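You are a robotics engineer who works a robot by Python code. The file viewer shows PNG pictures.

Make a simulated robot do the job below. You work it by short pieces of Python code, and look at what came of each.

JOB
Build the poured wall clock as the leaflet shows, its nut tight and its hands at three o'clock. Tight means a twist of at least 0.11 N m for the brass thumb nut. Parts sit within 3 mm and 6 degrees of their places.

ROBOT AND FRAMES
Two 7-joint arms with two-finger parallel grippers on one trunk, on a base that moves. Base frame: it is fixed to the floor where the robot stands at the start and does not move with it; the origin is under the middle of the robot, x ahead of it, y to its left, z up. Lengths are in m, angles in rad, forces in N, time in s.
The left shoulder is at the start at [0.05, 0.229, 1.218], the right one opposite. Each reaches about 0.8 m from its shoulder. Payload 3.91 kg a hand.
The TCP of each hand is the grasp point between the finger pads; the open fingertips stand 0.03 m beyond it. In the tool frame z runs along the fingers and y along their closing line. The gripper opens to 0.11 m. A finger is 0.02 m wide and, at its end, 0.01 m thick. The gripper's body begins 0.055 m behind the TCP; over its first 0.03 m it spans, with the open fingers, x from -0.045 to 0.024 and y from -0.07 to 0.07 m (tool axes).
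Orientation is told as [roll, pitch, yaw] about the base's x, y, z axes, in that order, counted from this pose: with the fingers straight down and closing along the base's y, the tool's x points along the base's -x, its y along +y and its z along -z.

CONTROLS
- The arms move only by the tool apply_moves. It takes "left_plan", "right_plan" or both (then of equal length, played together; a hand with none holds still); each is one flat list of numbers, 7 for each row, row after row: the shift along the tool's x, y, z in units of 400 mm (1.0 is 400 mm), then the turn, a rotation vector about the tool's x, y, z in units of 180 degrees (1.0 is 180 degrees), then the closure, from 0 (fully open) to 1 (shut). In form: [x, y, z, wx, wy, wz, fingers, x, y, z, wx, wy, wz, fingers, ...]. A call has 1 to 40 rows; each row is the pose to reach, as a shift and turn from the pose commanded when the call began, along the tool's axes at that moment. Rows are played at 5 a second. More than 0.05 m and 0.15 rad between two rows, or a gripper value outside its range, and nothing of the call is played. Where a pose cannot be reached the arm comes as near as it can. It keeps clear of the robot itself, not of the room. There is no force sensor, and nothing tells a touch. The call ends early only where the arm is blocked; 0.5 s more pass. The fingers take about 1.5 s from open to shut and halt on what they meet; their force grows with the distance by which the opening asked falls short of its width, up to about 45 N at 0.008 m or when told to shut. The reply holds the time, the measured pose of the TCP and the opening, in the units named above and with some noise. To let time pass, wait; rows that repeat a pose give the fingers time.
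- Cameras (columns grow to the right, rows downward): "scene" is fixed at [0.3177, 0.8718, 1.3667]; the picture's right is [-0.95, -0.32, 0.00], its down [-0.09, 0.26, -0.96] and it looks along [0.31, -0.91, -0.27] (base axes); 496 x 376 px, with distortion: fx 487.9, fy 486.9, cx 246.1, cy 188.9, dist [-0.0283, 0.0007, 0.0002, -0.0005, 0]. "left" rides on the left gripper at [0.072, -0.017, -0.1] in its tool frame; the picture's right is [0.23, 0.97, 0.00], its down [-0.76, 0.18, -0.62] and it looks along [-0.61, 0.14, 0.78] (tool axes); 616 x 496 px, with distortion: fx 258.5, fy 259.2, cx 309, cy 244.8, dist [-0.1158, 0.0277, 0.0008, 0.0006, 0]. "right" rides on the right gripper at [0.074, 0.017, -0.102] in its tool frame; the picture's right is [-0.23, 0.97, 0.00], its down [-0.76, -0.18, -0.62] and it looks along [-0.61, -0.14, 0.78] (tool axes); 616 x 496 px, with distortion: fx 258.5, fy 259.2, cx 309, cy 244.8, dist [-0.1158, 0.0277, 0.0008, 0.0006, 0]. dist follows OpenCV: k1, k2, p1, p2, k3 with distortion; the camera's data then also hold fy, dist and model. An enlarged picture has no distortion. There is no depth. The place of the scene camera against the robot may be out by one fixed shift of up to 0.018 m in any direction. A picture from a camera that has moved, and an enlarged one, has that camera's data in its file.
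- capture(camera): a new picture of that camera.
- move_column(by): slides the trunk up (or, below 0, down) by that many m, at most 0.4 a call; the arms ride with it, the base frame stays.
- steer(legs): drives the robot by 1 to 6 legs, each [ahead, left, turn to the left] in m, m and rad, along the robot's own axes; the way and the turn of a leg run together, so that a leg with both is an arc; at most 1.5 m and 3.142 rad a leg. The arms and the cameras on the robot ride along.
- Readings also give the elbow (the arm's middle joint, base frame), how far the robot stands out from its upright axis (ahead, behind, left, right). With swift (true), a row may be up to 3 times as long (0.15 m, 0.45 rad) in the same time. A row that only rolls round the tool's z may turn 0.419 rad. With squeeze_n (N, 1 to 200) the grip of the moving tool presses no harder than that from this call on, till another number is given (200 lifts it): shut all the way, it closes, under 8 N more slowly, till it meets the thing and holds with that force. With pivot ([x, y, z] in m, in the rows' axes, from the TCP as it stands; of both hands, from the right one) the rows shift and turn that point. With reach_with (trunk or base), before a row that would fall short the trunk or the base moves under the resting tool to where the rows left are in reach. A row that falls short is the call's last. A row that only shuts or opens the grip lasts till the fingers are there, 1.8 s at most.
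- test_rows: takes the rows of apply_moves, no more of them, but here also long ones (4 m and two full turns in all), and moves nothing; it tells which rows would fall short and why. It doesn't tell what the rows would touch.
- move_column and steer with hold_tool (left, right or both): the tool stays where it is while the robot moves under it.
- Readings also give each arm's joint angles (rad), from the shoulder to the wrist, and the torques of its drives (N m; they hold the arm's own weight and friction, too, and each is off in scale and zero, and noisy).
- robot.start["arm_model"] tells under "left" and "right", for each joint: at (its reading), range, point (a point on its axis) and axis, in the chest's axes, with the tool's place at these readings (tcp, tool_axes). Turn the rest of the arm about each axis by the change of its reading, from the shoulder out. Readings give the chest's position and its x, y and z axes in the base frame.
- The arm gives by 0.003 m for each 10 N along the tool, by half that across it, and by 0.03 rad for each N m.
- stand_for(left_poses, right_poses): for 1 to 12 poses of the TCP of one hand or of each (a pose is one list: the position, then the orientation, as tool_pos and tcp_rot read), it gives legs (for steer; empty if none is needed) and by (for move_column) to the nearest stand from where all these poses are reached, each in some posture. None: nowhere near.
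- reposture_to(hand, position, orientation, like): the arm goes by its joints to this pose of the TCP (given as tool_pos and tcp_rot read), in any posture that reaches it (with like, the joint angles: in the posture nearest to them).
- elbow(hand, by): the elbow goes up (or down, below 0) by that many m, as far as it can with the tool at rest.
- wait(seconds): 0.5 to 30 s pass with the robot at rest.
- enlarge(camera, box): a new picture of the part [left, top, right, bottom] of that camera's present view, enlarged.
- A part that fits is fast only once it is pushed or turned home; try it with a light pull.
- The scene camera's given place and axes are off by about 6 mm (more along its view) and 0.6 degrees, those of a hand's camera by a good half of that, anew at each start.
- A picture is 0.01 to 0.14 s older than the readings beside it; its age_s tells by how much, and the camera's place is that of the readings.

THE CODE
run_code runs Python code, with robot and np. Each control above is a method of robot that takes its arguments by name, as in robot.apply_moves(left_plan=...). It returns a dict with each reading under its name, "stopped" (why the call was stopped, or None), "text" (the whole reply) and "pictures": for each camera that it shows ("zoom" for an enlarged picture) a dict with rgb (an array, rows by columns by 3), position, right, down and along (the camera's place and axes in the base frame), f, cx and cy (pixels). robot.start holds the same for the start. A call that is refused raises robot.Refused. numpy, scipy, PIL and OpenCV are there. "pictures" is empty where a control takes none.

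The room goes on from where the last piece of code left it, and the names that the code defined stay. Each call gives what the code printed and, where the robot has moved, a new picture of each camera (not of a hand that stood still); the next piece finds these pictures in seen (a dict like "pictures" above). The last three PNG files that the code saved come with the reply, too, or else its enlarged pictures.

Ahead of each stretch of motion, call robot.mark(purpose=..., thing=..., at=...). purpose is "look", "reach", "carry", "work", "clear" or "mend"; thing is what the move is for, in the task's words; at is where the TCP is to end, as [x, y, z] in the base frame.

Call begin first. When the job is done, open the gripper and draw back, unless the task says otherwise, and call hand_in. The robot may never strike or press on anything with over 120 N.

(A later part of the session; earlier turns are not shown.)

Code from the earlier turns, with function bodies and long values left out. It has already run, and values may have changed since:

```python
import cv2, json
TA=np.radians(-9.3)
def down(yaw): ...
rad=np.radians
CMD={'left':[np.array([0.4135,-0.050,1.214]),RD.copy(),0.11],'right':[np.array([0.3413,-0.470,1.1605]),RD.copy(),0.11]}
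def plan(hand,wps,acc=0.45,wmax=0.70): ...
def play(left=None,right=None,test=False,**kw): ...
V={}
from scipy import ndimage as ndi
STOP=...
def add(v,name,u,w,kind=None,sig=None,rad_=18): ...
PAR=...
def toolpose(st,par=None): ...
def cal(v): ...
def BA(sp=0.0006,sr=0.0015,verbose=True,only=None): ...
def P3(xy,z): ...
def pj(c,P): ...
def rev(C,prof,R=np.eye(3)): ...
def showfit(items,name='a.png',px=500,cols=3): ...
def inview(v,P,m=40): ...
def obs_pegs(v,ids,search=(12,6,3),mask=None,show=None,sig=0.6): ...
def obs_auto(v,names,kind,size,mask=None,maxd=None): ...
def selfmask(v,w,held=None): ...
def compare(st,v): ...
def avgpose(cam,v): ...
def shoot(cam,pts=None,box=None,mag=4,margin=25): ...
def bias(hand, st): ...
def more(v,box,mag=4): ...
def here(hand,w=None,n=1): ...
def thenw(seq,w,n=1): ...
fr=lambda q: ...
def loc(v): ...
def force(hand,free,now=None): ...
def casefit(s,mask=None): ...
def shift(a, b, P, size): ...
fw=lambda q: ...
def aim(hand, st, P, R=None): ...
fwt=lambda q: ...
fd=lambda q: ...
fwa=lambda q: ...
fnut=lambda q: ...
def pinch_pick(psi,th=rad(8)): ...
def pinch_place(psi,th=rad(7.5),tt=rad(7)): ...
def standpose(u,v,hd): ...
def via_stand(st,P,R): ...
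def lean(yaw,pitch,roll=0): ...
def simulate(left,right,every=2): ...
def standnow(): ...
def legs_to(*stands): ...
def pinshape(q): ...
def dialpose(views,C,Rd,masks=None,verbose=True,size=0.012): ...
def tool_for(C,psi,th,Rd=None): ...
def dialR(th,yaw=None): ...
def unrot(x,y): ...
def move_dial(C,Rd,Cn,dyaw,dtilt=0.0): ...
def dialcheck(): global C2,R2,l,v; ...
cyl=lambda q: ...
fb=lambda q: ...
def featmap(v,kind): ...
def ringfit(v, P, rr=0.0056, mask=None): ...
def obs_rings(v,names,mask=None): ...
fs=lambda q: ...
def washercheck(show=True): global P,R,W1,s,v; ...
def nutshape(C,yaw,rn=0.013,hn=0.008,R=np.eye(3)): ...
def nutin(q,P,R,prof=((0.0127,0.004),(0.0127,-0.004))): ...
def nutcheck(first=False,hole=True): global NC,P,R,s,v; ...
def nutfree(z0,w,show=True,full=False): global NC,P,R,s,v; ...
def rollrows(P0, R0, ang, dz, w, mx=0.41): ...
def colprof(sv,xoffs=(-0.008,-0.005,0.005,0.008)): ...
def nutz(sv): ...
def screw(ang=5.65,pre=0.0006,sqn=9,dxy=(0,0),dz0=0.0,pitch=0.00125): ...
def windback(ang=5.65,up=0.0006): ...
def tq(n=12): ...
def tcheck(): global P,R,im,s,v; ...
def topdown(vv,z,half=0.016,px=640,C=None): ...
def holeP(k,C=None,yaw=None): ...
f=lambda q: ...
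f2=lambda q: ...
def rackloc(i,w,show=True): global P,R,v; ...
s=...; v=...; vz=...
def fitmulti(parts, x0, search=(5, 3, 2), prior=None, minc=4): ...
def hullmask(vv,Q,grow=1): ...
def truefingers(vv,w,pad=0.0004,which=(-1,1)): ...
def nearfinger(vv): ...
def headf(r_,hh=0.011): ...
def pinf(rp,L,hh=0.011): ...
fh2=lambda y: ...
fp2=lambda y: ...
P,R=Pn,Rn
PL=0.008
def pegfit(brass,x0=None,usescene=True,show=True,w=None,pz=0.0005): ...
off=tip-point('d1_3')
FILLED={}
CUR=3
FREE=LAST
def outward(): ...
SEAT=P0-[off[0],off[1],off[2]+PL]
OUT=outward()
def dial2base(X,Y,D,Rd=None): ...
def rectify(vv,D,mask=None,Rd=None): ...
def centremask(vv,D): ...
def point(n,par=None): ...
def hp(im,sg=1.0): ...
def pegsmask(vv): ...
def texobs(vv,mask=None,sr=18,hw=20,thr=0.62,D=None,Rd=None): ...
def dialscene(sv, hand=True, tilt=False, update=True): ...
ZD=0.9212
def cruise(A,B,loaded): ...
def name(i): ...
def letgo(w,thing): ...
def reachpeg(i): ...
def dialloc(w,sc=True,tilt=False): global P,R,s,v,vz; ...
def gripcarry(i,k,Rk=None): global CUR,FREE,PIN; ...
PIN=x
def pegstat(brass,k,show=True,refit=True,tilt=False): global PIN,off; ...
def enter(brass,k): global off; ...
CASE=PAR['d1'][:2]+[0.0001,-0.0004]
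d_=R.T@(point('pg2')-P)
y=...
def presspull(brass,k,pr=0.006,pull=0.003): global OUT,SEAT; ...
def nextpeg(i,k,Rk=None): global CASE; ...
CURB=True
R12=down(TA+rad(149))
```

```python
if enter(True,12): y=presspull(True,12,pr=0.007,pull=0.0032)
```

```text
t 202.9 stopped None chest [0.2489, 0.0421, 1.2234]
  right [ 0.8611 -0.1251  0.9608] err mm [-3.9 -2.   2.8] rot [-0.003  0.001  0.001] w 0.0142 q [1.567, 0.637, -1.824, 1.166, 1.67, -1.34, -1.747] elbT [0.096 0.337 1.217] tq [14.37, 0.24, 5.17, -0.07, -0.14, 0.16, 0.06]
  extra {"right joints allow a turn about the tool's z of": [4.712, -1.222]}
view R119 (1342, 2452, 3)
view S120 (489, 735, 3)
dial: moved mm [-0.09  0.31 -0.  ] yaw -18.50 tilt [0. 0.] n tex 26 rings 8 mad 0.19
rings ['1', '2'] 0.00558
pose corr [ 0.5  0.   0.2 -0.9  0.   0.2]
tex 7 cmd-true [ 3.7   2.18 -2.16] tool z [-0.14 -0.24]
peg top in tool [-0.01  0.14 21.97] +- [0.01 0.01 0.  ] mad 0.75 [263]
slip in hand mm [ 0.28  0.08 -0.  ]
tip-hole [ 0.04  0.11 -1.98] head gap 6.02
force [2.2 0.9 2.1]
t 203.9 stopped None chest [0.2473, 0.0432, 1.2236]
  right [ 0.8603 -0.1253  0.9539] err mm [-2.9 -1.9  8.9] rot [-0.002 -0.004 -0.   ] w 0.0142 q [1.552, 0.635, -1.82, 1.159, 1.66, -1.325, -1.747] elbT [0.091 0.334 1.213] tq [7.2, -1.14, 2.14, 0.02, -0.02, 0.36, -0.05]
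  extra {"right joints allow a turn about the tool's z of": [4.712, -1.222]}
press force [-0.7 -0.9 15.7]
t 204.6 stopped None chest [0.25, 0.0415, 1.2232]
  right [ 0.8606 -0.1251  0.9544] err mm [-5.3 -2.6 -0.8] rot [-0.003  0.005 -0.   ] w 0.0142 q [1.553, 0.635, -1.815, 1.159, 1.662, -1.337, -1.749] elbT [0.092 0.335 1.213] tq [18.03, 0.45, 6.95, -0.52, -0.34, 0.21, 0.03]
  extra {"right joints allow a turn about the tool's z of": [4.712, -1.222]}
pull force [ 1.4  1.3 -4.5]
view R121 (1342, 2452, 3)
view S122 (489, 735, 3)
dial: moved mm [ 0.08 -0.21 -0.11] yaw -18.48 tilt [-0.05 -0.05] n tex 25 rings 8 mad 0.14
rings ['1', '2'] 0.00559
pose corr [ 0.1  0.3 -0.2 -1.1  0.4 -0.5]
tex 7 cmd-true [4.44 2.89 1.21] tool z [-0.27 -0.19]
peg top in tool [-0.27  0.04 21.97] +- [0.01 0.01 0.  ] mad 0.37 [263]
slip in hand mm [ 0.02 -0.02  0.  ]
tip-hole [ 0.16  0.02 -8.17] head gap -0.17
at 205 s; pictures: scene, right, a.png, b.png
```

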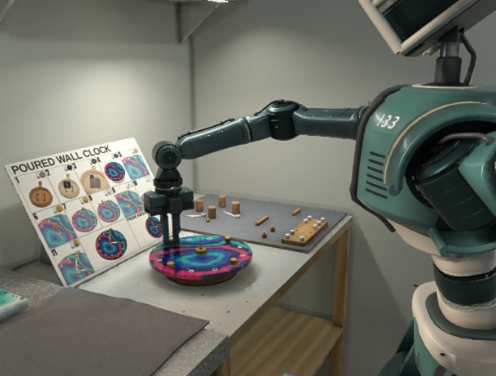

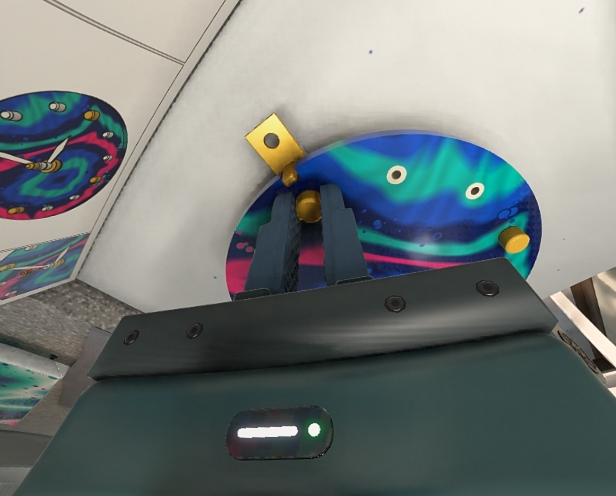

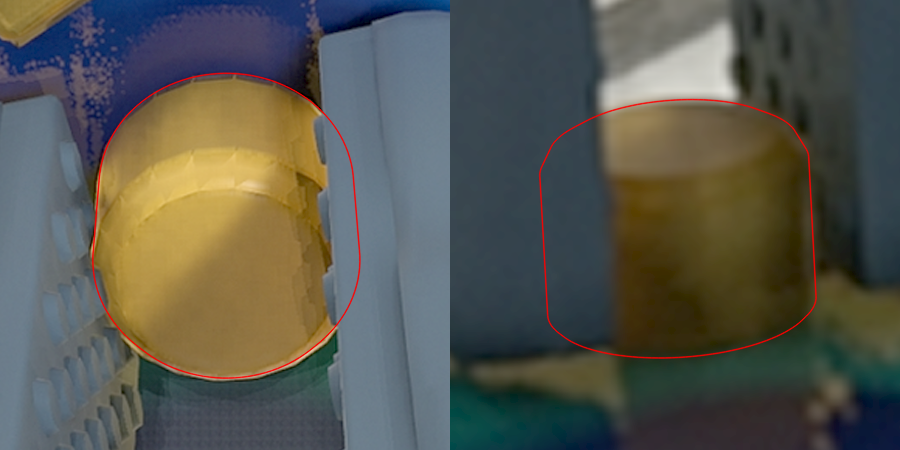

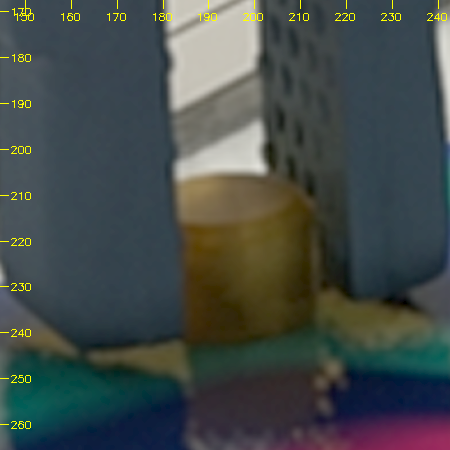

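```python
BD=np.array([0.0036,0.0025,0.0]);BR=np.array([0.0026,0.0022,-0.0012])
nextpeg(6,1);CURB=False
```

```text
t 205.4 stopped None chest [0.2499, 0.0415, 1.2235]
  right [ 0.8626 -0.1243  0.9533] err mm [-2.8 -1.8  0.6] rot [-0.001  0.003 -0.   ] w 0.0236 q [1.55, 0.632, -1.813, 1.154, 1.662, -1.333, -1.752] elbT [0.096 0.334 1.213] tq [15.68, -0.51, 5.68, -0.62, -0.14, 0.1, -0.04]
  extra {"right joints allow a turn about the tool's z of": [4.712, -1.222]}
t 208.2 stopped None chest [0.2483, 0.0429, 1.2206]
  right [ 0.6129 -0.308   0.9319] err mm [-4.2 -3.1  0.3] rot [-0.002 -0.002  0.003] w 0.0236 q [1.627, 1.658, -1.983, 2.166, 1.358, -1.281, -0.695] elbT [-0.115  0.113  1.211] tq [4.86, -0.17, 5.62, 1.33, -0.05, -0.1, -0.05]
  extra {"right joints allow a turn about the tool's z of": [3.665, -2.269]}
view R123 (1292, 2293, 3)
pose corr [ 1.1  0.1  0.5 -0.2  1.  -0.4]
pegs [0, 6, 7] spots 1 peg top in tool [-2.08 -0.43 21.14] cmd-true [ 3.37  4.13 -0.83] tool z [ 0.04 -0.16]
t 209.3 stopped None chest [0.2484, 0.0429, 1.2206]
  right [ 0.6144 -0.3072  0.9349] err mm [-3.5 -4.3  2.2] rot [-0.002 -0.002  0.001] w 0.0104 q [1.627, 1.649, -1.979, 2.169, 1.361, -1.285, -0.682] elbT [-0.109  0.112  1.213] tq [4.49, -1.01, 5.77, 1.07, -0.08, 0.0, 0.0]
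  extra {"right joints allow a turn about the tool's z of": [3.665, -2.269]}
t 212.0 stopped None chest [0.2484, 0.0429, 1.2209]
  right [ 0.8353 -0.1677  0.968 ] err mm [-1.3 -2.4  0.8] rot [-0.002 -0.002  0.003] w 0.0104 q [1.628, 0.803, -1.873, 1.351, 1.667, -1.326, -0.705] elbT [0.077 0.287 1.227] tq [14.87, 0.16, 6.2, -0.39, -0.19, -0.05, 0.03]
  extra {"right joints allow a turn about the tool's z of": [3.665, -2.269]}
view R124 (1342, 2452, 3)
view S125 (489, 735, 3)
dial: moved mm [ 0.3   0.36 -0.  ] yaw -18.30 tilt [-0. -0.] n tex 26 rings 7 mad 0.11
rings ['2', '4'] 0.00559
pose corr [ 0.5 -0.3 -0.2  1.1  0.4 -1. ]
tex 10 cmd-true [1.18 3.12 0.02] tool z [ 0.05 -0.08]
peg top in tool [ 1.13  0.06 22.27] +- [0.04 0.02 0.08] mad 0.40 [192, 27, 21]
tip-hole [ 1.69 -2.34  4.71] head gap 12.71
at 212 s; pictures: scene, right, a.png, b.png
```

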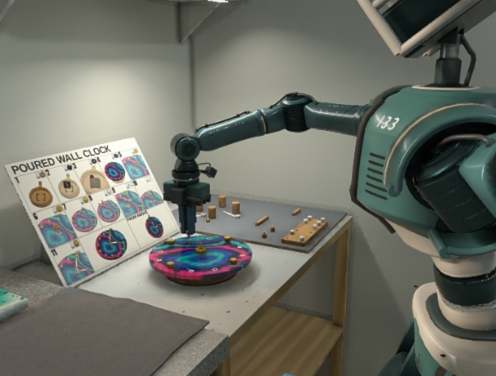

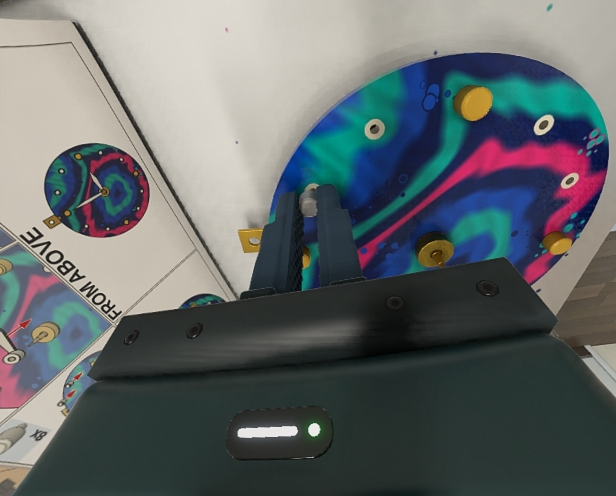

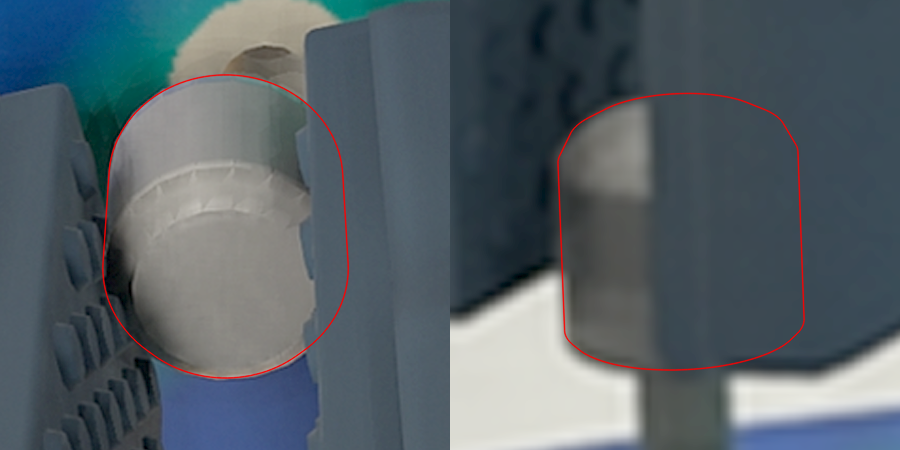

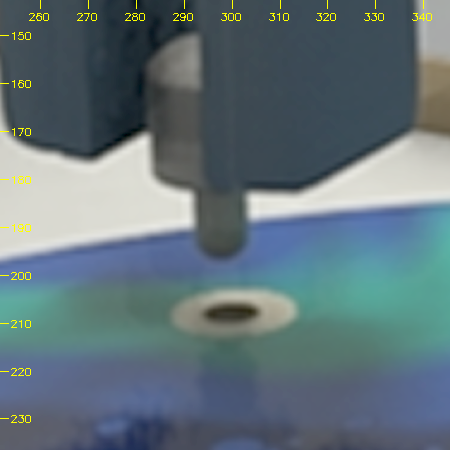

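```python
if enter(False,1): y=presspull(False,1,pr=0.006,pull=0.0032)
```

```text
t 212.7 stopped None chest [0.2484, 0.0428, 1.221]
  right [ 0.8336 -0.1665  0.9606] err mm [-1.3 -3.5  2.1] rot [-0.003 -0.008 -0.001] w 0.0104 q [1.616, 0.805, -1.873, 1.363, 1.653, -1.311, -0.689] elbT [0.081 0.287 1.228] tq [12.39, -1.39, 5.07, 0.31, 0.43, -0.24, 0.04]
  extra {"right joints allow a turn about the tool's z of": [3.665, -2.269]}
view R126 (1342, 2452, 3)
view S127 (489, 735, 3)
dial: moved mm [ 0.04 -0.08 -0.  ] yaw -18.31 tilt [0. 0.] n tex 23 rings 7 mad 0.15
rings ['2', '4'] 0.00558
pose corr [ 0.4  0.1  0.2  1.3 -0.7  0.7]
tex 10 cmd-true [ 1.38  3.47 -2.69] tool z [ 0.44 -0.11]
peg top in tool [ 1.14  0.07 22.27] +- [0.01 0.01 0.  ] mad 0.40 [192]
slip in hand mm [ 0.01  0.01 -0.  ]
tip-hole [ 0.05 -0.28 -1.29] head gap 6.71
force [ 0.8 -2.4  4.1]
at 213 s; pictures: scene, right, a.png, b.png
```

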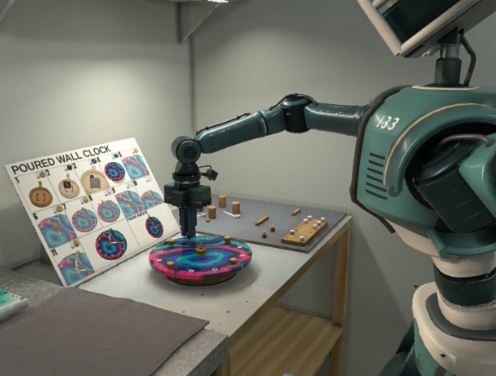

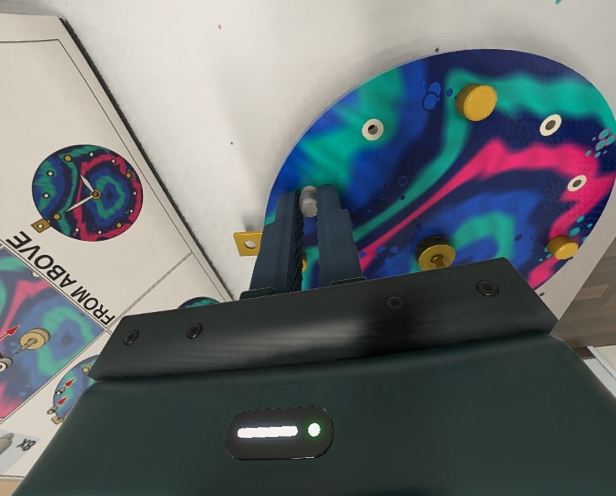

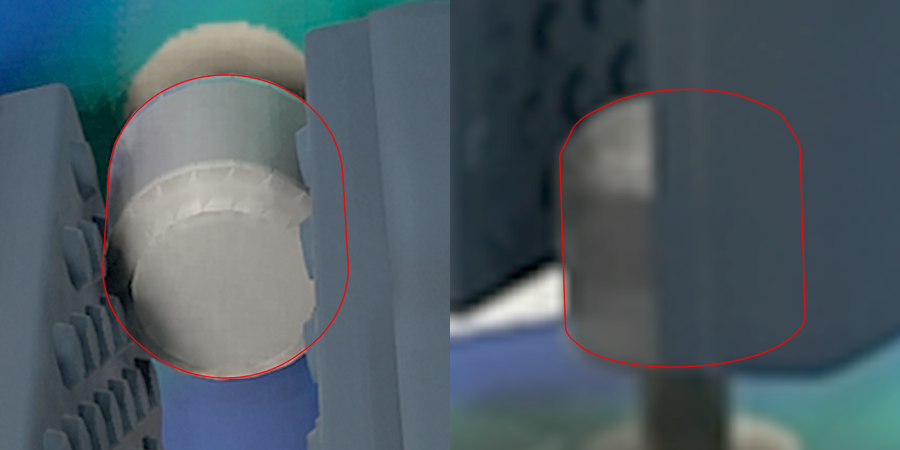

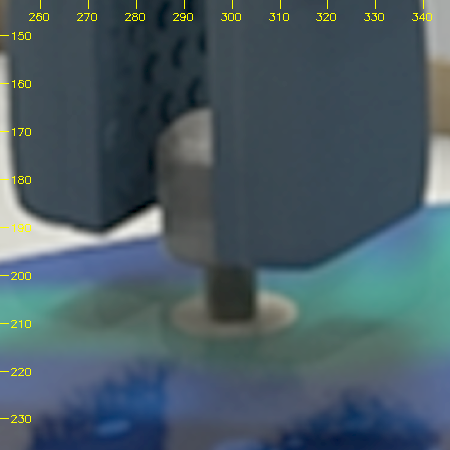

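```python
def enter(brass,k):
    global off
    off=P+R@(PIN+[0,0,0.011+PL])-point('d1_%d'%k);P0=CMD['right'][0].copy()
    r=play(right=plan('right',[dict(P=P0-[off[0],off[1],max(0.001,off[2]-0.0025)],v=0.04,r=0.001),dict(P=P0-[off[0],off[1],off[2]+0.0035],v=0.025)]))
    pegstat(brass,k,refit=False,show=False);print('force',force('right',FREE)[0])
    return off[2]<-0.001 and np.hypot(*off[:2])<0.0006
def presspull(brass,k,pr=0.0065,pull=0.0032):
    global SEAT,OUT
    robot.mark(purpose='work',thing='brass peg' if brass else 'white peg',at=[float(x) for x in P3(point('d1_%d'%k)[:2],0.954)])
    P0=CMD['right'][0].copy();OUT=outward();SEAT=P0-[off[0],off[1],0];SEAT[2]=P[2]-(off[2]+PL)-0.0016
    r=play(right=plan('right',[dict(P=SEAT,v=0.025,r=0),dict(P=SEAT-[0,0,pr]-0.25*pr*OUT,v=0.015)]));print('press force',force('right',FREE)[0])
    SEAT=SEAT+0.0005*OUT+[0,0.0004,0]
    r=play(right=plan('right',[dict(P=SEAT+[0,0,pull]+0.0005*OUT,v=0.03)]));print('pull force',force('right',FREE)[0])
    return pegstat(brass,k,refit=False,tilt=True)
y=presspull(False,1)
```

```text
t 213.6 stopped None chest [0.2487, 0.0422, 1.2211]
  right [ 0.8343 -0.166   0.9537] err mm [ 1.  -3.3  7.3] rot [-0.004 -0.013 -0.001] w 0.0104 q [1.6, 0.799, -1.873, 1.358, 1.639, -1.295, -0.684] elbT [0.078 0.285 1.22 ] tq [6.02, -2.11, 2.83, 1.58, 0.85, 0.3, 0.02]
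  extra {"right joints allow a turn about the tool's z of": [3.665, -2.269]}
press force [ 1.2 -4.9 16. ]
t 214.5 stopped None chest [0.2501, 0.0427, 1.2208]
  right [ 0.8317 -0.1657  0.9564] err mm [-4.2 -3.5  0.3] rot [-0.004 -0.002 -0.   ] w 0.0104 q [1.602, 0.803, -1.868, 1.361, 1.648, -1.309, -0.689] elbT [0.076 0.283 1.223] tq [16.01, -0.72, 7.36, -0.09, 0.28, -0.06, -0.05]
  extra {"right joints allow a turn about the tool's z of": [3.665, -2.269]}
pull force [ 0.3 -1.4 -3.1]
view R128 (1342, 2452, 3)
view S129 (489, 735, 3)
dial: moved mm [-0.98  0.2   0.36] yaw -18.65 tilt [-0.36 -0.34] n tex 22 rings 7 mad 0.20
rings ['2', '4'] 0.00559
pose corr [ 1.9 -0.7 -0.6  5.3  3.1  5.3]
tex 8 cmd-true [1.91 4.45 1.13] tool z [-0.11  0.08]
peg top in tool [-0.21 -0.27 22.27] +- [0.01 0.01 0.  ] mad 0.61 [161]
slip in hand mm [-1.33 -0.33 -0.  ]
tip-hole [ 0.08 -0.42 -7.53] head gap 0.47
at 214 s; pictures: scene, right, a.png, b.png
```

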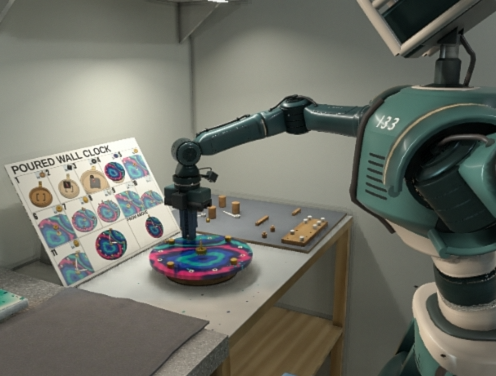

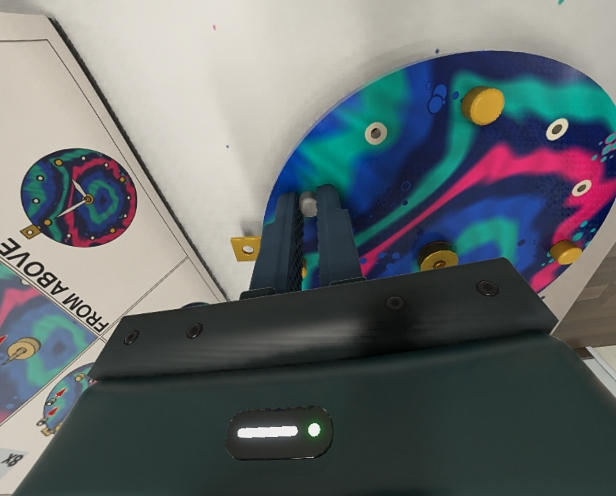

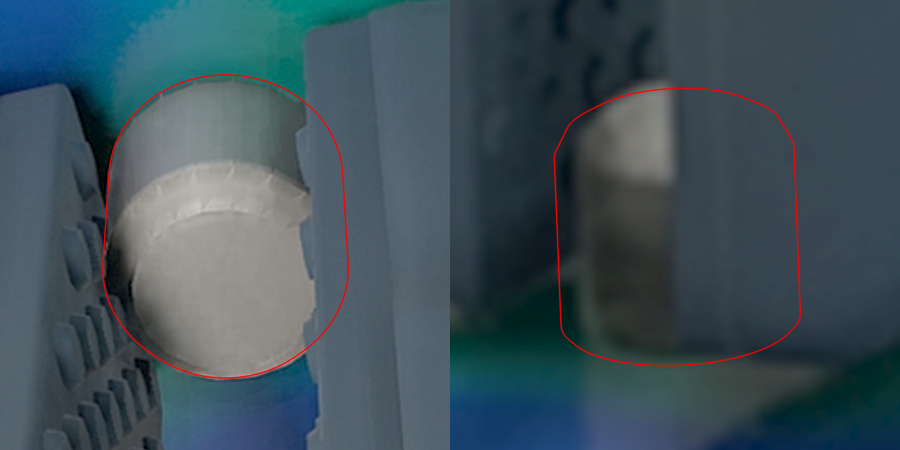

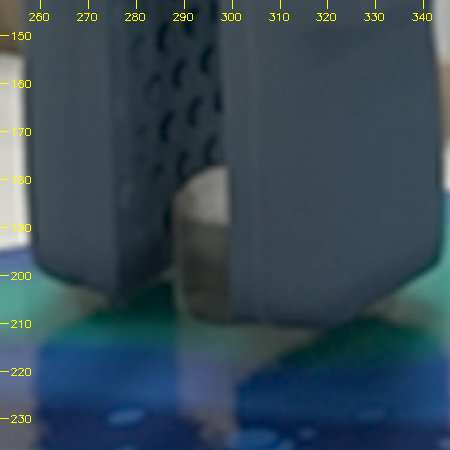

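```python
def pegheights(show='c.png'):
    sv=shoot('scene',box=[140,205,260,285],mag=6);dialscene(sv,hand=False);it=[];out={}
    for k,b_ in sorted(FILLED.items()):
        C=point('d1_%d'%k);r_=0.00795 if b_ else 0.00597
        fn=lambda q:rev(C+[q[1],q[2],q[0]],[(r_-0.0016,0),(r_-0.0006,-0.0006),(r_,-0.0018),(r_,-0.011)])
        q,E,sd,mad=fitmulti([(sv,fn,None,lambda p,n:n[:,1]<0.3)],[0.011,0,0],search=(4,2),prior=[0.003,0.00005,0.00005]);out[k]=round(1000*q[0],2);it.append((sv,fn(q),E[0]))
    print('peg tops over dial mm',out)
    if show: showfit(it,show,px=250,cols=6)
_loc0=globals().get('_loc0',loc)
def dialloc(w,sc=True,tilt=False):
    global v,vz,s,P,R
    v=shoot('right',box=[40,0,576,290],mag=4);vz=more(v,[272,160,348,236],6);P,R=STOP[v['stop']][1]
    y=None
    if sc:
        s=shoot('scene',box=[140,205,260,285],mag=6);y=dialscene(s,tilt=tilt)
        if tilt: PAR['d1']=np.r_[y[:2],ZD,y[3]]
    m=selfmask(v,w+0.002)|hullmask(v,rev(P+R@[0,0,0.021],[(0.0095,0),(0.0095,-0.013)]),2)
    obs_rings(v,['d1_%d'%k for k in range(1,13) if k not in FILLED and k!=CUR],m|pegsmask(v))
    ob=texobs(v,m)
    for i,uv,_ in ob: add(v,'tx_%d'%i,*uv,sig=0.5)
    if tilt: BA(sp=0.003,sr=0.01,verbose=False,only=['e_'+v['stop']])
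    else: loc(v)
    P,R=toolpose(v['stop'])
    print('tex',len(ob),'cmd-true',np.round(1000*(CMD['right'][0]-P),2),'tool z',np.round(np.degrees(R[:2,2]),2))
    return y
def nextpeg(i,k,Rk=None):
    global CASE
    pb=CURB;FILLED[CUR]=pb
    letgo(0.023 if pb else 0.019,'brass peg' if pb else 'white peg');reachpeg(i);Pk,Rk_=P.copy(),R.copy()
    pegheights();CASE=PAR['d1'][:2]+[0.0001,-0.0004]
    d_=R.T@(point('pg%d'%i)-P);assert abs(d_[0])<0.003 and abs(d_[1])<0.003
    gripcarry(i,k,Rk)
BD=np.array([0.0025,0.0026,0.0])
nextpeg(0,2)
```

```text
t 215.1 stopped None chest [0.2499, 0.043, 1.221]
  right [ 0.8329 -0.1653  0.9552] err mm [-2.5 -3.   1.6] rot [-0.003 -0.002  0.002] w 0.0192 q [1.599, 0.801, -1.866, 1.358, 1.648, -1.307, -0.693] elbT [0.076 0.283 1.223] tq [14.89, 0.25, 6.15, -0.44, -0.08, -0.01, 0.0]
  extra {"right joints allow a turn about the tool's z of": [3.665, -2.269]}
t 217.7 stopped None chest [0.2491, 0.0427, 1.2215]
  right [ 0.5734 -0.3037  0.934 ] err mm [-4.1 -4.6  2.4] rot [-0.006 -0.002 -0.   ] w 0.0224 q [1.667, 1.765, -2.049, 2.299, 1.288, -1.304, -0.656] elbT [-0.149  0.105  1.209] tq [3.0, -1.19, 5.24, 1.46, -0.05, -0.03, -0.02]
  extra {"right joints allow a turn about the tool's z of": [3.665, -2.269]}
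view R130 (1292, 2293, 3)
pose corr [ 0.8 -0.3 -0.3 -0.  -0.1  0.1]
pegs [0, 7] spots 0 peg top in tool [-2.78  0.08 21.94] cmd-true [ 3.    4.82 -1.64] tool z [ 0.08 -0.35]
view S131 (489, 735, 3)
dial: moved mm [-0.98  0.43  0.  ] yaw -18.65 tilt [-0. -0.] n tex 26 rings 7 mad 0.16
peg tops over dial mm {1: np.float64(11.03), 3: np.float64(11.07), 6: np.float64(11.02), 9: np.float64(11.08), 12: np.float64(10.88)}
t 218.4 stopped None chest [0.2491, 0.0424, 1.2215]
  right [ 0.5755 -0.3006  0.9339] err mm [-2.4 -4.3  2.1] rot [-0.009  0.    -0.   ] w 0.0103 q [1.665, 1.752, -2.047, 2.304, 1.288, -1.306, -0.639] elbT [-0.142  0.108  1.211] tq [3.2, -1.91, 5.52, 2.22, 0.13, 0.37, 0.04]
  extra {"right joints allow a turn about the tool's z of": [3.665, -2.269]}
t 220.8 stopped None chest [0.2496, 0.0425, 1.2199]
  right [ 0.7847 -0.1877  0.9683] err mm [-4.6 -0.6  1.1] rot [-0.005 -0.001 -0.   ] w 0.0103 q [1.669, 0.972, -1.897, 1.618, 1.611, -1.328, -0.602] elbT [0.052 0.242 1.231] tq [12.45, -0.3, 6.38, 0.14, -0.17, 0.08, 0.04]
  extra {"right joints allow a turn about the tool's z of": [3.491, -2.269]}
view R132 (1342, 2452, 3)
view S133 (489, 735, 3)
dial: moved mm [-0.02  0.    0.  ] yaw -18.68 tilt [-0. -0.] n tex 26 rings 6 mad 0.16
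rings ['4', '5'] 0.00556
pose corr [ 0.6 -0.5  0.   0.6  0.5 -0.8]
tex 5 cmd-true [ 4.89  1.44 -2.07] tool z [ 0.01 -0.29]
peg top in tool [ 0.05  0.03 21.94] +- [0.03 0.01 0.05] mad 0.40 [190, 31, 22]
tip-hole [-2.36  0.91  7.13] head gap 15.13
at 221 s; pictures: scene, right, c.png, a.png, b.png
```

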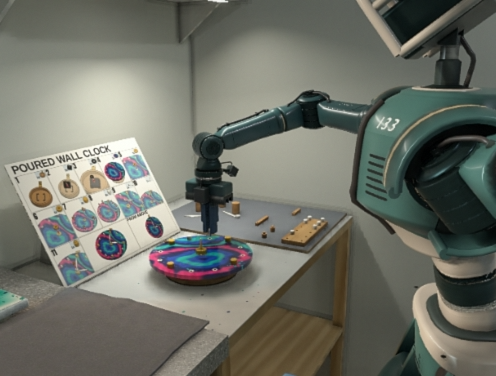

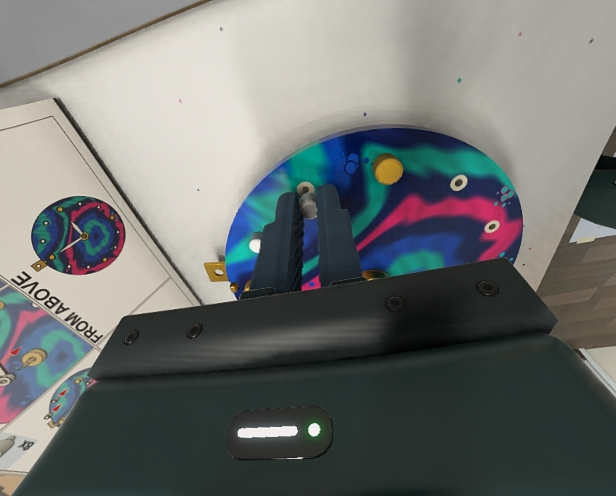

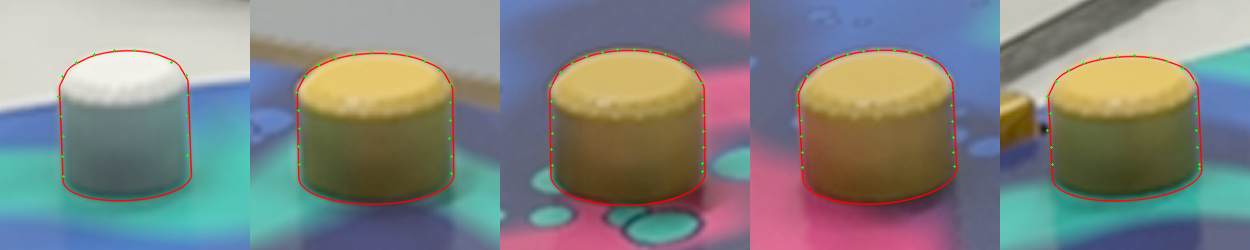

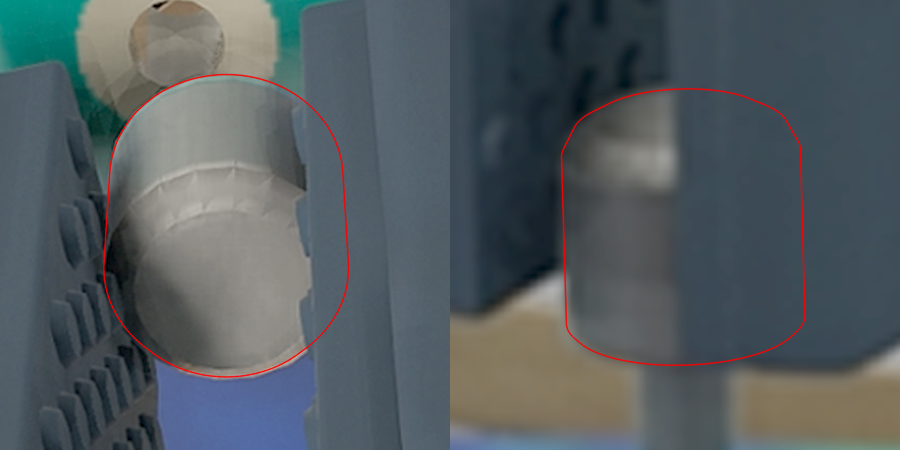

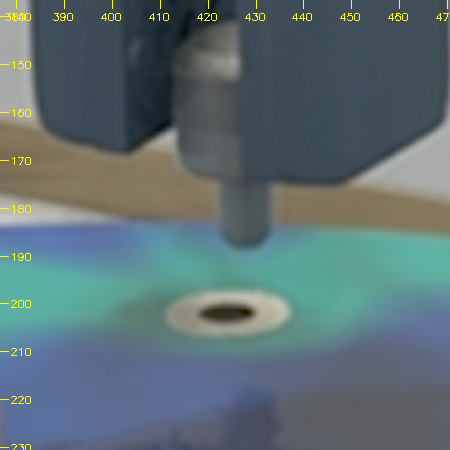

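```python
def nextpeg(i,k,Rk=None):
    global CASE
    pb=CURB;FILLED[CUR]=pb
    letgo(0.023 if pb else 0.019,'brass peg' if pb else 'white peg');reachpeg(i)
    pegheights();CASE=PAR['d1'][:2]+[0.0001,-0.0004]
    d_=R.T@(point('pg%d'%i)-P);assert abs(d_[0])<0.005 and abs(d_[1])<0.004
    gripcarry(i,k,Rk)
def cycle(k,i2=None,k2=None):
    global y
    if not enter(False,k): print('NOT IN');pegstat(False,k,refit=False);return
    y=presspull(False,k)
    if off[2]+PL>0.0006: print('NOT SEATED');return
    if i2 is not None: nextpeg(i2,k2)
BD=np.array([0.0032,0.0022,-0.0005]);BR=np.array([0.0028,0.0035,-0.0012])
cycle(2,7,4)
```

```text
t 221.5 stopped None chest [0.2488, 0.043, 1.2194]
  right [ 0.7873 -0.1907  0.9592] err mm [-4.4 -2.6  2.6] rot [-0.005 -0.001 -0.   ] w 0.0103 q [1.646, 0.963, -1.897, 1.593, 1.606, -1.309, -0.616] elbT [0.054 0.241 1.228] tq [11.28, -0.94, 5.73, -0.25, -0.41, 0.32, 0.04]
  extra {"right joints allow a turn about the tool's z of": [3.491, -2.269]}
view R134 (1342, 2452, 3)
view S135 (489, 735, 3)
dial: moved mm [ 0.07 -0.15 -0.  ] yaw -18.64 tilt [0. 0.] n tex 26 rings 6 mad 0.16
rings ['4', '5'] 0.00554
pose corr [-0.1  0.1  0.6  0.5  0.6 -0.8]
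tex 5 cmd-true [ 4.67  1.84 -3.4 ] tool z [ 0.01 -0.27]
peg top in tool [ 0.06  0.02 21.94] +- [0.01 0.01 0.  ] mad 0.43 [189]
slip in hand mm [ 0.01 -0.01 -0.  ]
tip-hole [ 0.09 -0.25 -2.17] head gap 5.83
force [-2.5 -0.9  3.7]
t 222.5 stopped None chest [0.2478, 0.0427, 1.2232]
  right [ 0.7864 -0.1889  0.9539] err mm [-3.6 -1.1  7.9] rot [-0.007 -0.003 -0.   ] w 0.0103 q [1.634, 0.956, -1.911, 1.587, 1.597, -1.285, -0.613] elbT [0.051 0.243 1.23 ] tq [7.61, -1.86, 3.97, -0.12, -0.17, 0.79, 0.0]
  extra {"right joints allow a turn about the tool's z of": [3.491, -2.269]}
press force [-4.5 -3.  12.4]
t 223.3 stopped None chest [0.2487, 0.0443, 1.2222]
  right [ 0.7898 -0.19    0.9553] err mm [-2.8 -2.6 -0.4] rot [-0.005 -0.    -0.   ] w 0.0103 q [1.635, 0.955, -1.906, 1.58, 1.604, -1.293, -0.621] elbT [0.056 0.244 1.227] tq [14.78, -0.41, 7.53, -0.73, -0.32, -0.19, 0.0]
  extra {"right joints allow a turn about the tool's z of": [3.665, -2.269]}
pull force [-1.7  1.  -4.9]
view R136 (1342, 2452, 3)
view S137 (489, 735, 3)
dial: moved mm [ 1.22 -0.4   0.38] yaw -17.85 tilt [-0.37 -0.08] n tex 25 rings 6 mad 0.16
rings ['4', '5'] 0.00555
tex 5 cmd-true [2.9  2.86 1.86] tool z [-0.23  0.18]
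peg top in tool [-0.07 -0.05 21.94] +- [0.01 0.01 0.  ] mad 0.25 [190]
slip in hand mm [-0.13 -0.08 -0.  ]
tip-hole [ 0.06 -0.2  -8.26] head gap -0.26
t 223.9 stopped None chest [0.2482, 0.0443, 1.2225]
  right [ 0.7893 -0.1906  0.9544] err mm [-2.8 -3.2  1.2] rot [-0.005 -0.002 -0.   ] w 0.0192 q [1.634, 0.956, -1.906, 1.581, 1.6, -1.29, -0.618] elbT [0.054 0.247 1.227] tq [12.72, -0.11, 6.22, 0.12, -0.1, -0.03, 0.05]
  extra {"right joints allow a turn about the tool's z of": [3.491, -2.269]}
t 226.3 stopped None chest [0.2492, 0.0432, 1.2183]
  right [ 0.6107 -0.3396  0.9336] err mm [-1.7 -2.4  2. ] rot [-0.006 -0.001 -0.   ] w 0.0233 q [1.618, 1.731, -1.951, 2.126, 1.377, -1.293, -0.81] elbT [-0.135  0.106  1.211] tq [3.32, 0.03, 5.67, 1.28, -0.18, 0.07, -0.01]
  extra {"right joints allow a turn about the tool's z of": [3.84, -2.094]}
view R138 (1292, 2293, 3)
pose corr [ 0.3 -0.9 -0.   0.  -0.   0.4]
pegs [3, 7] spots 0 peg top in tool [ 0.13  1.05 22.06] cmd-true [ 1.8   3.41 -1.75] tool z [ 0.14 -0.35]
view S139 (489, 735, 3)
dial: moved mm [ 0.02 -0.16 -0.  ] yaw -17.85 tilt [-0. -0.] n tex 25 rings 6 mad 0.14
peg tops over dial mm {1: np.float64(10.98), 2: np.float64(11.15), 3: np.float64(11.06), 6: np.float64(11.03), 9: np.float64(11.08), 12: np.float64(10.96)}
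t 227.0 stopped None chest [0.2492, 0.0433, 1.2183]
  right [ 0.6087 -0.3396  0.9331] err mm [-2.6 -2.4  1.4] rot [-0.006 -0.001 -0.   ] w 0.0105 q [1.616, 1.735, -1.953, 2.131, 1.374, -1.292, -0.808] elbT [-0.136  0.108  1.209] tq [3.52, -0.67, 5.31, 0.99, -0.08, -0.03, 0.01]
  extra {"right joints allow a turn about the tool's z of": [3.84, -2.094]}
t 229.3 stopped None chest [0.2495, 0.0427, 1.2203]
  right [ 0.695  -0.1595  0.9676] err mm [-4.5 -1.5  0.9] rot [-0.003  0.002  0.001] w 0.0105 q [1.686, 1.086, -1.92, 2.004, 1.517, -1.328, -0.318] elbT [0.032 0.207 1.233] tq [10.15, -0.54, 6.02, 0.62, -0.2, 0.09, 0.03]
  extra {"right joints allow a turn about the tool's z of": [3.316, -2.618]}
view R140 (1342, 2452, 3)
view S141 (489, 735, 3)
dial: moved mm [-0.02  0.    0.  ] yaw -17.86 tilt [-0. -0.] n tex 23 rings 5 mad 0.12
rings ['5'] 0.00555
pose corr [ 0.8  0.2  0.6  0.6  0.1 -1.1]
tex 15 cmd-true [ 4.52  1.76 -1.62] tool z [-0.18 -0.14]
peg top in tool [ 0.58  0.1  22.1 ] +- [0.03 0.01 0.06] mad 0.53 [191, 34, 22]
tip-hole [-1.62 -0.22  6.02] head gap 14.02
at 229 s; pictures: scene, right, c.png, a.png, b.png
```

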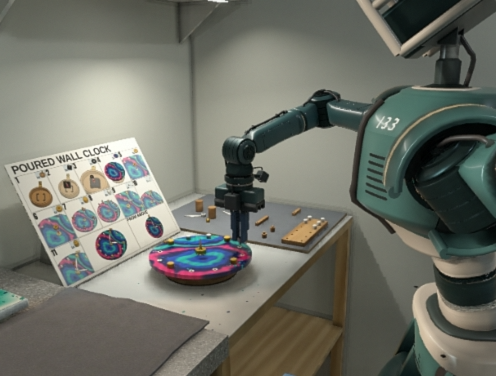

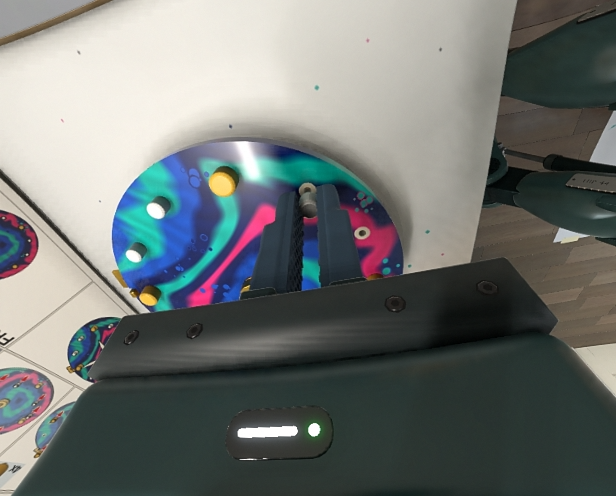

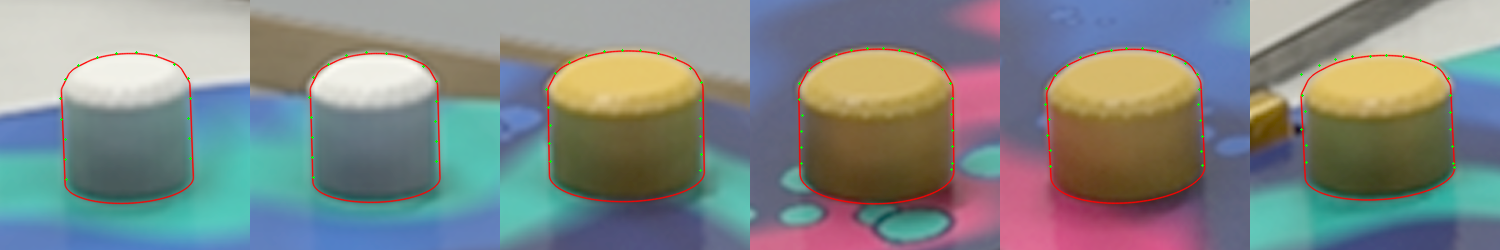

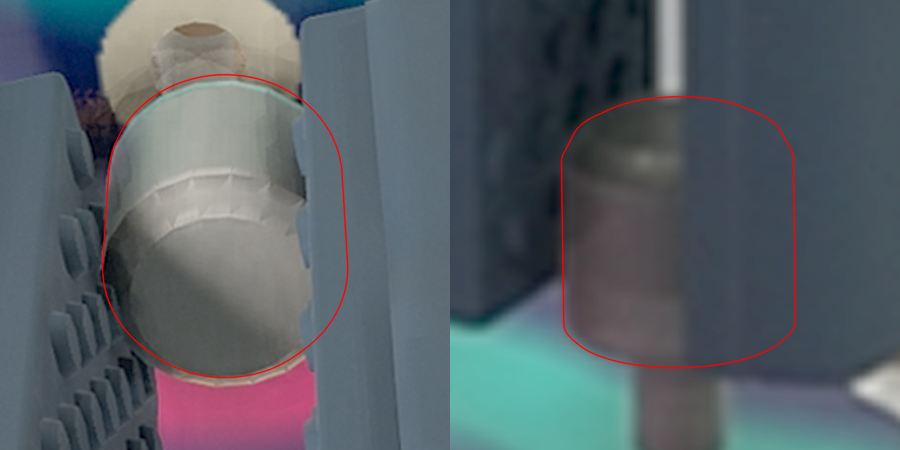

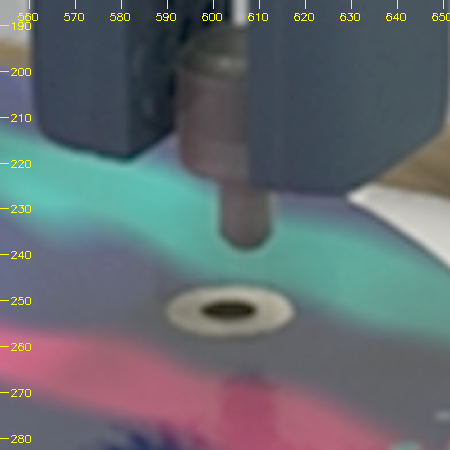

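```python
def ridgepatch(vv,st,pin,r_=0.00597):
    Pq,Rq=toolpose(st);c=cal(vv);a=np.radians(np.linspace(-55,25,60));dx=np.linspace(-0.003,0.003,241)
    Q=np.array(pin)+np.stack([r_*np.cos(a)[None]+dx[:,None],r_*np.sin(a)[None]+0*dx[:,None],np.full((241,60),0.0018)],-1)
    uv=pj(c,Q.reshape(-1,3)@Rq.T+Pq).reshape(241,60,2).astype(np.float32)
    pr=np.log(cv2.remap(vv['rgb'],uv[...,0],uv[...,1],cv2.INTER_CUBIC).astype(float).mean(2)+5).mean(1)
    return dx,pr
def ridge(vv,st,pin):
    dx,pr=ridgepatch(vv,st,pin);d2=-ndi.gaussian_filter1d(pr,5,order=2)+3*0*pr;gd=-ndi.gaussian_filter1d(pr,4,order=1)
    k=np.argmax(np.where(np.abs(dx)<0.0013,gd,-9));return dx[k]
for n,pin in[('R124',[0.00113,0.00006,0.02227]),('R132',[0.00005,0.00003,0.02194]),('R140',[0.00058,0.0001,0.0221])]:
    print(n,1000*ridge(V[n+'b'],n,pin))
```

```text
R124 0.025000000000000282
R132 0.05000000000000013
R140 -0.14999999999999997
at 229 s; pictures: none, as the robot has not moved
```

```python
def cycle(k,i2=None,k2=None):
    global y
    dr_=1.5*(ridge(vz,v['stop'],PIN)-0.00004);print('ridge corr',round(1000*dr_,2))
    if abs(dr_)<0.0009: PIN[0]+=dr_
    if not enter(False,k): print('NOT IN');pegstat(False,k,refit=False);return
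    y=presspull(False,k,pull=0.003)
    if off[2]+PL>0.0006: print('NOT SEATED');return
    if i2 is not None: nextpeg(i2,k2)
BD=np.array([0.0038,0.0018,-0.001]);BR=np.array([0.0025,0.0028,-0.0012])
cycle(4,3,5)
```

```text
ridge corr -0.28
t 229.9 stopped None chest [0.2491, 0.0428, 1.2204]
  right [ 0.6947 -0.1593  0.9594] err mm [-6.4 -1.2  2.2] rot [-0.003  0.    -0.002] w 0.0105 q [1.667, 1.079, -1.925, 1.991, 1.501, -1.307, -0.319] elbT [0.032 0.214 1.23 ] tq [8.81, -0.32, 5.25, 0.79, -0.16, 0.02, -0.02]
  extra {"right joints allow a turn about the tool's z of": [3.316, -2.618]}
view R142 (1342, 2452, 3)
view S143 (489, 735, 3)
dial: moved mm [-0.08 -0.17 -0.  ] yaw -17.84 tilt [ 0. -0.] n tex 23 rings 5 mad 0.25
rings ['5'] 0.00553
pose corr [ 1.2 -0.3  0.8 -0.2  2.2 -0.4]
tex 12 cmd-true [ 4.7   1.92 -2.75] tool z [-0.11 -0.11]
peg top in tool [ 0.92  0.2  22.1 ] +- [0.02 0.01 0.  ] mad 0.86 [186]
slip in hand mm [ 0.63  0.1  -0.  ]
tip-hole [-0.06  0.04 -2.37] head gap 5.63
force [0.7 0.4 2.6]
t 230.8 stopped None chest [0.2476, 0.0432, 1.2195]
  right [ 0.6954 -0.1598  0.9537] err mm [-4.1 -1.6  7.5] rot [ 0.001 -0.007 -0.002] w 0.0105 q [1.651, 1.08, -1.927, 1.99, 1.482, -1.29, -0.318] elbT [0.031 0.212 1.228] tq [4.96, 0.05, 2.29, 0.42, -0.08, -0.2, 0.04]
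  extra {"right joints allow a turn about the tool's z of": [3.316, -2.618]}
press force [ 1.   1.3 12.2]
t 231.5 stopped None chest [0.2498, 0.042, 1.2204]
  right [ 0.6979 -0.1611  0.955 ] err mm [-4.3 -3.4 -0.7] rot [-0.001  0.003 -0.   ] w 0.0105 q [1.653, 1.075, -1.922, 1.977, 1.497, -1.306, -0.326] elbT [0.033 0.212 1.226] tq [12.47, -1.24, 7.46, 0.25, -0.24, 0.19, 0.05]
  extra {"right joints allow a turn about the tool's z of": [3.316, -2.618]}
pull force [-1.8 -1.1 -4.6]
view R144 (1342, 2452, 3)
view S145 (489, 735, 3)
dial: moved mm [ 0.81 -0.79  0.33] yaw -17.10 tilt [-0.26  0.23] n tex 23 rings 5 mad 0.18
rings ['5'] 0.00558
tex 12 cmd-true [4.08 4.17 1.93] tool z [-0.13  0.07]
peg top in tool [ 0.08 -0.14 22.1 ] +- [0.01 0.01 0.  ] mad 0.26 [192]
slip in hand mm [-0.22 -0.24 -0.  ]
tip-hole [-0.06  0.04 -8.53] head gap -0.53
t 232.2 stopped None chest [0.2497, 0.0425, 1.2207]
  right [ 0.6994 -0.1599  0.9547] err mm [-2.3 -2.2  1.3] rot [-0.002  0.001 -0.   ] w 0.0193 q [1.651, 1.072, -1.922, 1.977, 1.494, -1.304, -0.323] elbT [0.035 0.213 1.226] tq [9.99, -0.27, 6.09, 0.63, -0.12, 0.07, -0.03]
  extra {"right joints allow a turn about the tool's z of": [3.316, -2.618]}
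t 235.0 stopped None chest [0.2493, 0.0428, 1.2231]
  right [ 0.5597 -0.4025  0.9334] err mm [-2.9 -3.2  1.8] rot [-0.002  0.001  0.001] w 0.0229 q [1.717, 2.005, -2.019, 2.119, 1.347, -1.339, -1.08] elbT [-0.221  0.099  1.197] tq [1.21, -2.14, 5.92, 1.26, -0.1, -0.05, 0.06]
  extra {"right joints allow a turn about the tool's z of": [4.363, -1.92]}
view R146 (1292, 2293, 3)
pose corr [ 0.6 -1.1  0.4 -0.3 -0.2  0.6]
pegs [3, 4, 5, 10, 11] spots 0 peg top in tool [-1.98 -0.14 22.65] cmd-true [ 2.92  4.67 -2.34] tool z [-0.11 -0.14]
view S147 (489, 735, 3)
dial: moved mm [ 0.   0.4 -0. ] yaw -17.18 tilt [-0. -0.] n tex 27 rings 5 mad 0.15
peg tops over dial mm {1: np.float64(10.99), 2: np.float64(11.15), 3: np.float64(11.05), 4: np.float64(11.07), 6: np.float64(11.02), 9: np.float64(11.07), 12: np.float64(10.98)}
t 235.7 stopped None chest [0.2492, 0.0429, 1.2231]
  right [ 0.5602 -0.4002  0.9339] err mm [-2.8 -2.8  2.8] rot [-0.002 -0.001  0.001] w 0.01 q [1.717, 2.002, -2.023, 2.124, 1.346, -1.337, -1.07] elbT [-0.219  0.099  1.195] tq [0.16, -1.44, 5.33, 1.4, 0.01, -0.06, -0.04]
  extra {"right joints allow a turn about the tool's z of": [4.363, -1.92]}
t 238.5 stopped None chest [0.2489, 0.0426, 1.22]
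  right [ 0.6739 -0.1169  0.9662] err mm [-4.1 -1.9  0. ] rot [-0.002  0.001  0.001] w 0.01 q [1.672, 0.988, -1.911, 2.066, 1.499, -1.323, -0.155] elbT [0.047 0.235 1.23 ] tq [11.02, -0.28, 5.95, 0.87, -0.12, 0.07, -0.07]
  extra {"right joints allow a turn about the tool's z of": [3.142, -2.793]}
view R148 (1342, 2452, 3)
view S149 (489, 735, 3)
dial: moved mm [-0.03  0.03  0.  ] yaw -17.19 tilt [-0. -0.] n tex 22 rings 4 mad 0.13
rings [] 
pose corr [ 0.3 -0.4  0.9  0.1  0.9 -1.4]
tex 15 cmd-true [ 4.03  2.7  -0.74] tool z [-0.18 -0.12]
peg top in tool [ 0.19  0.1  22.46] +- [0.03 0.01 0.05] mad 0.63 [190, 38, 25]
tip-hole [-0.46 -1.21  4.28] head gap 12.28
at 239 s; pictures: scene, right, c.png, a.png, b.png
```

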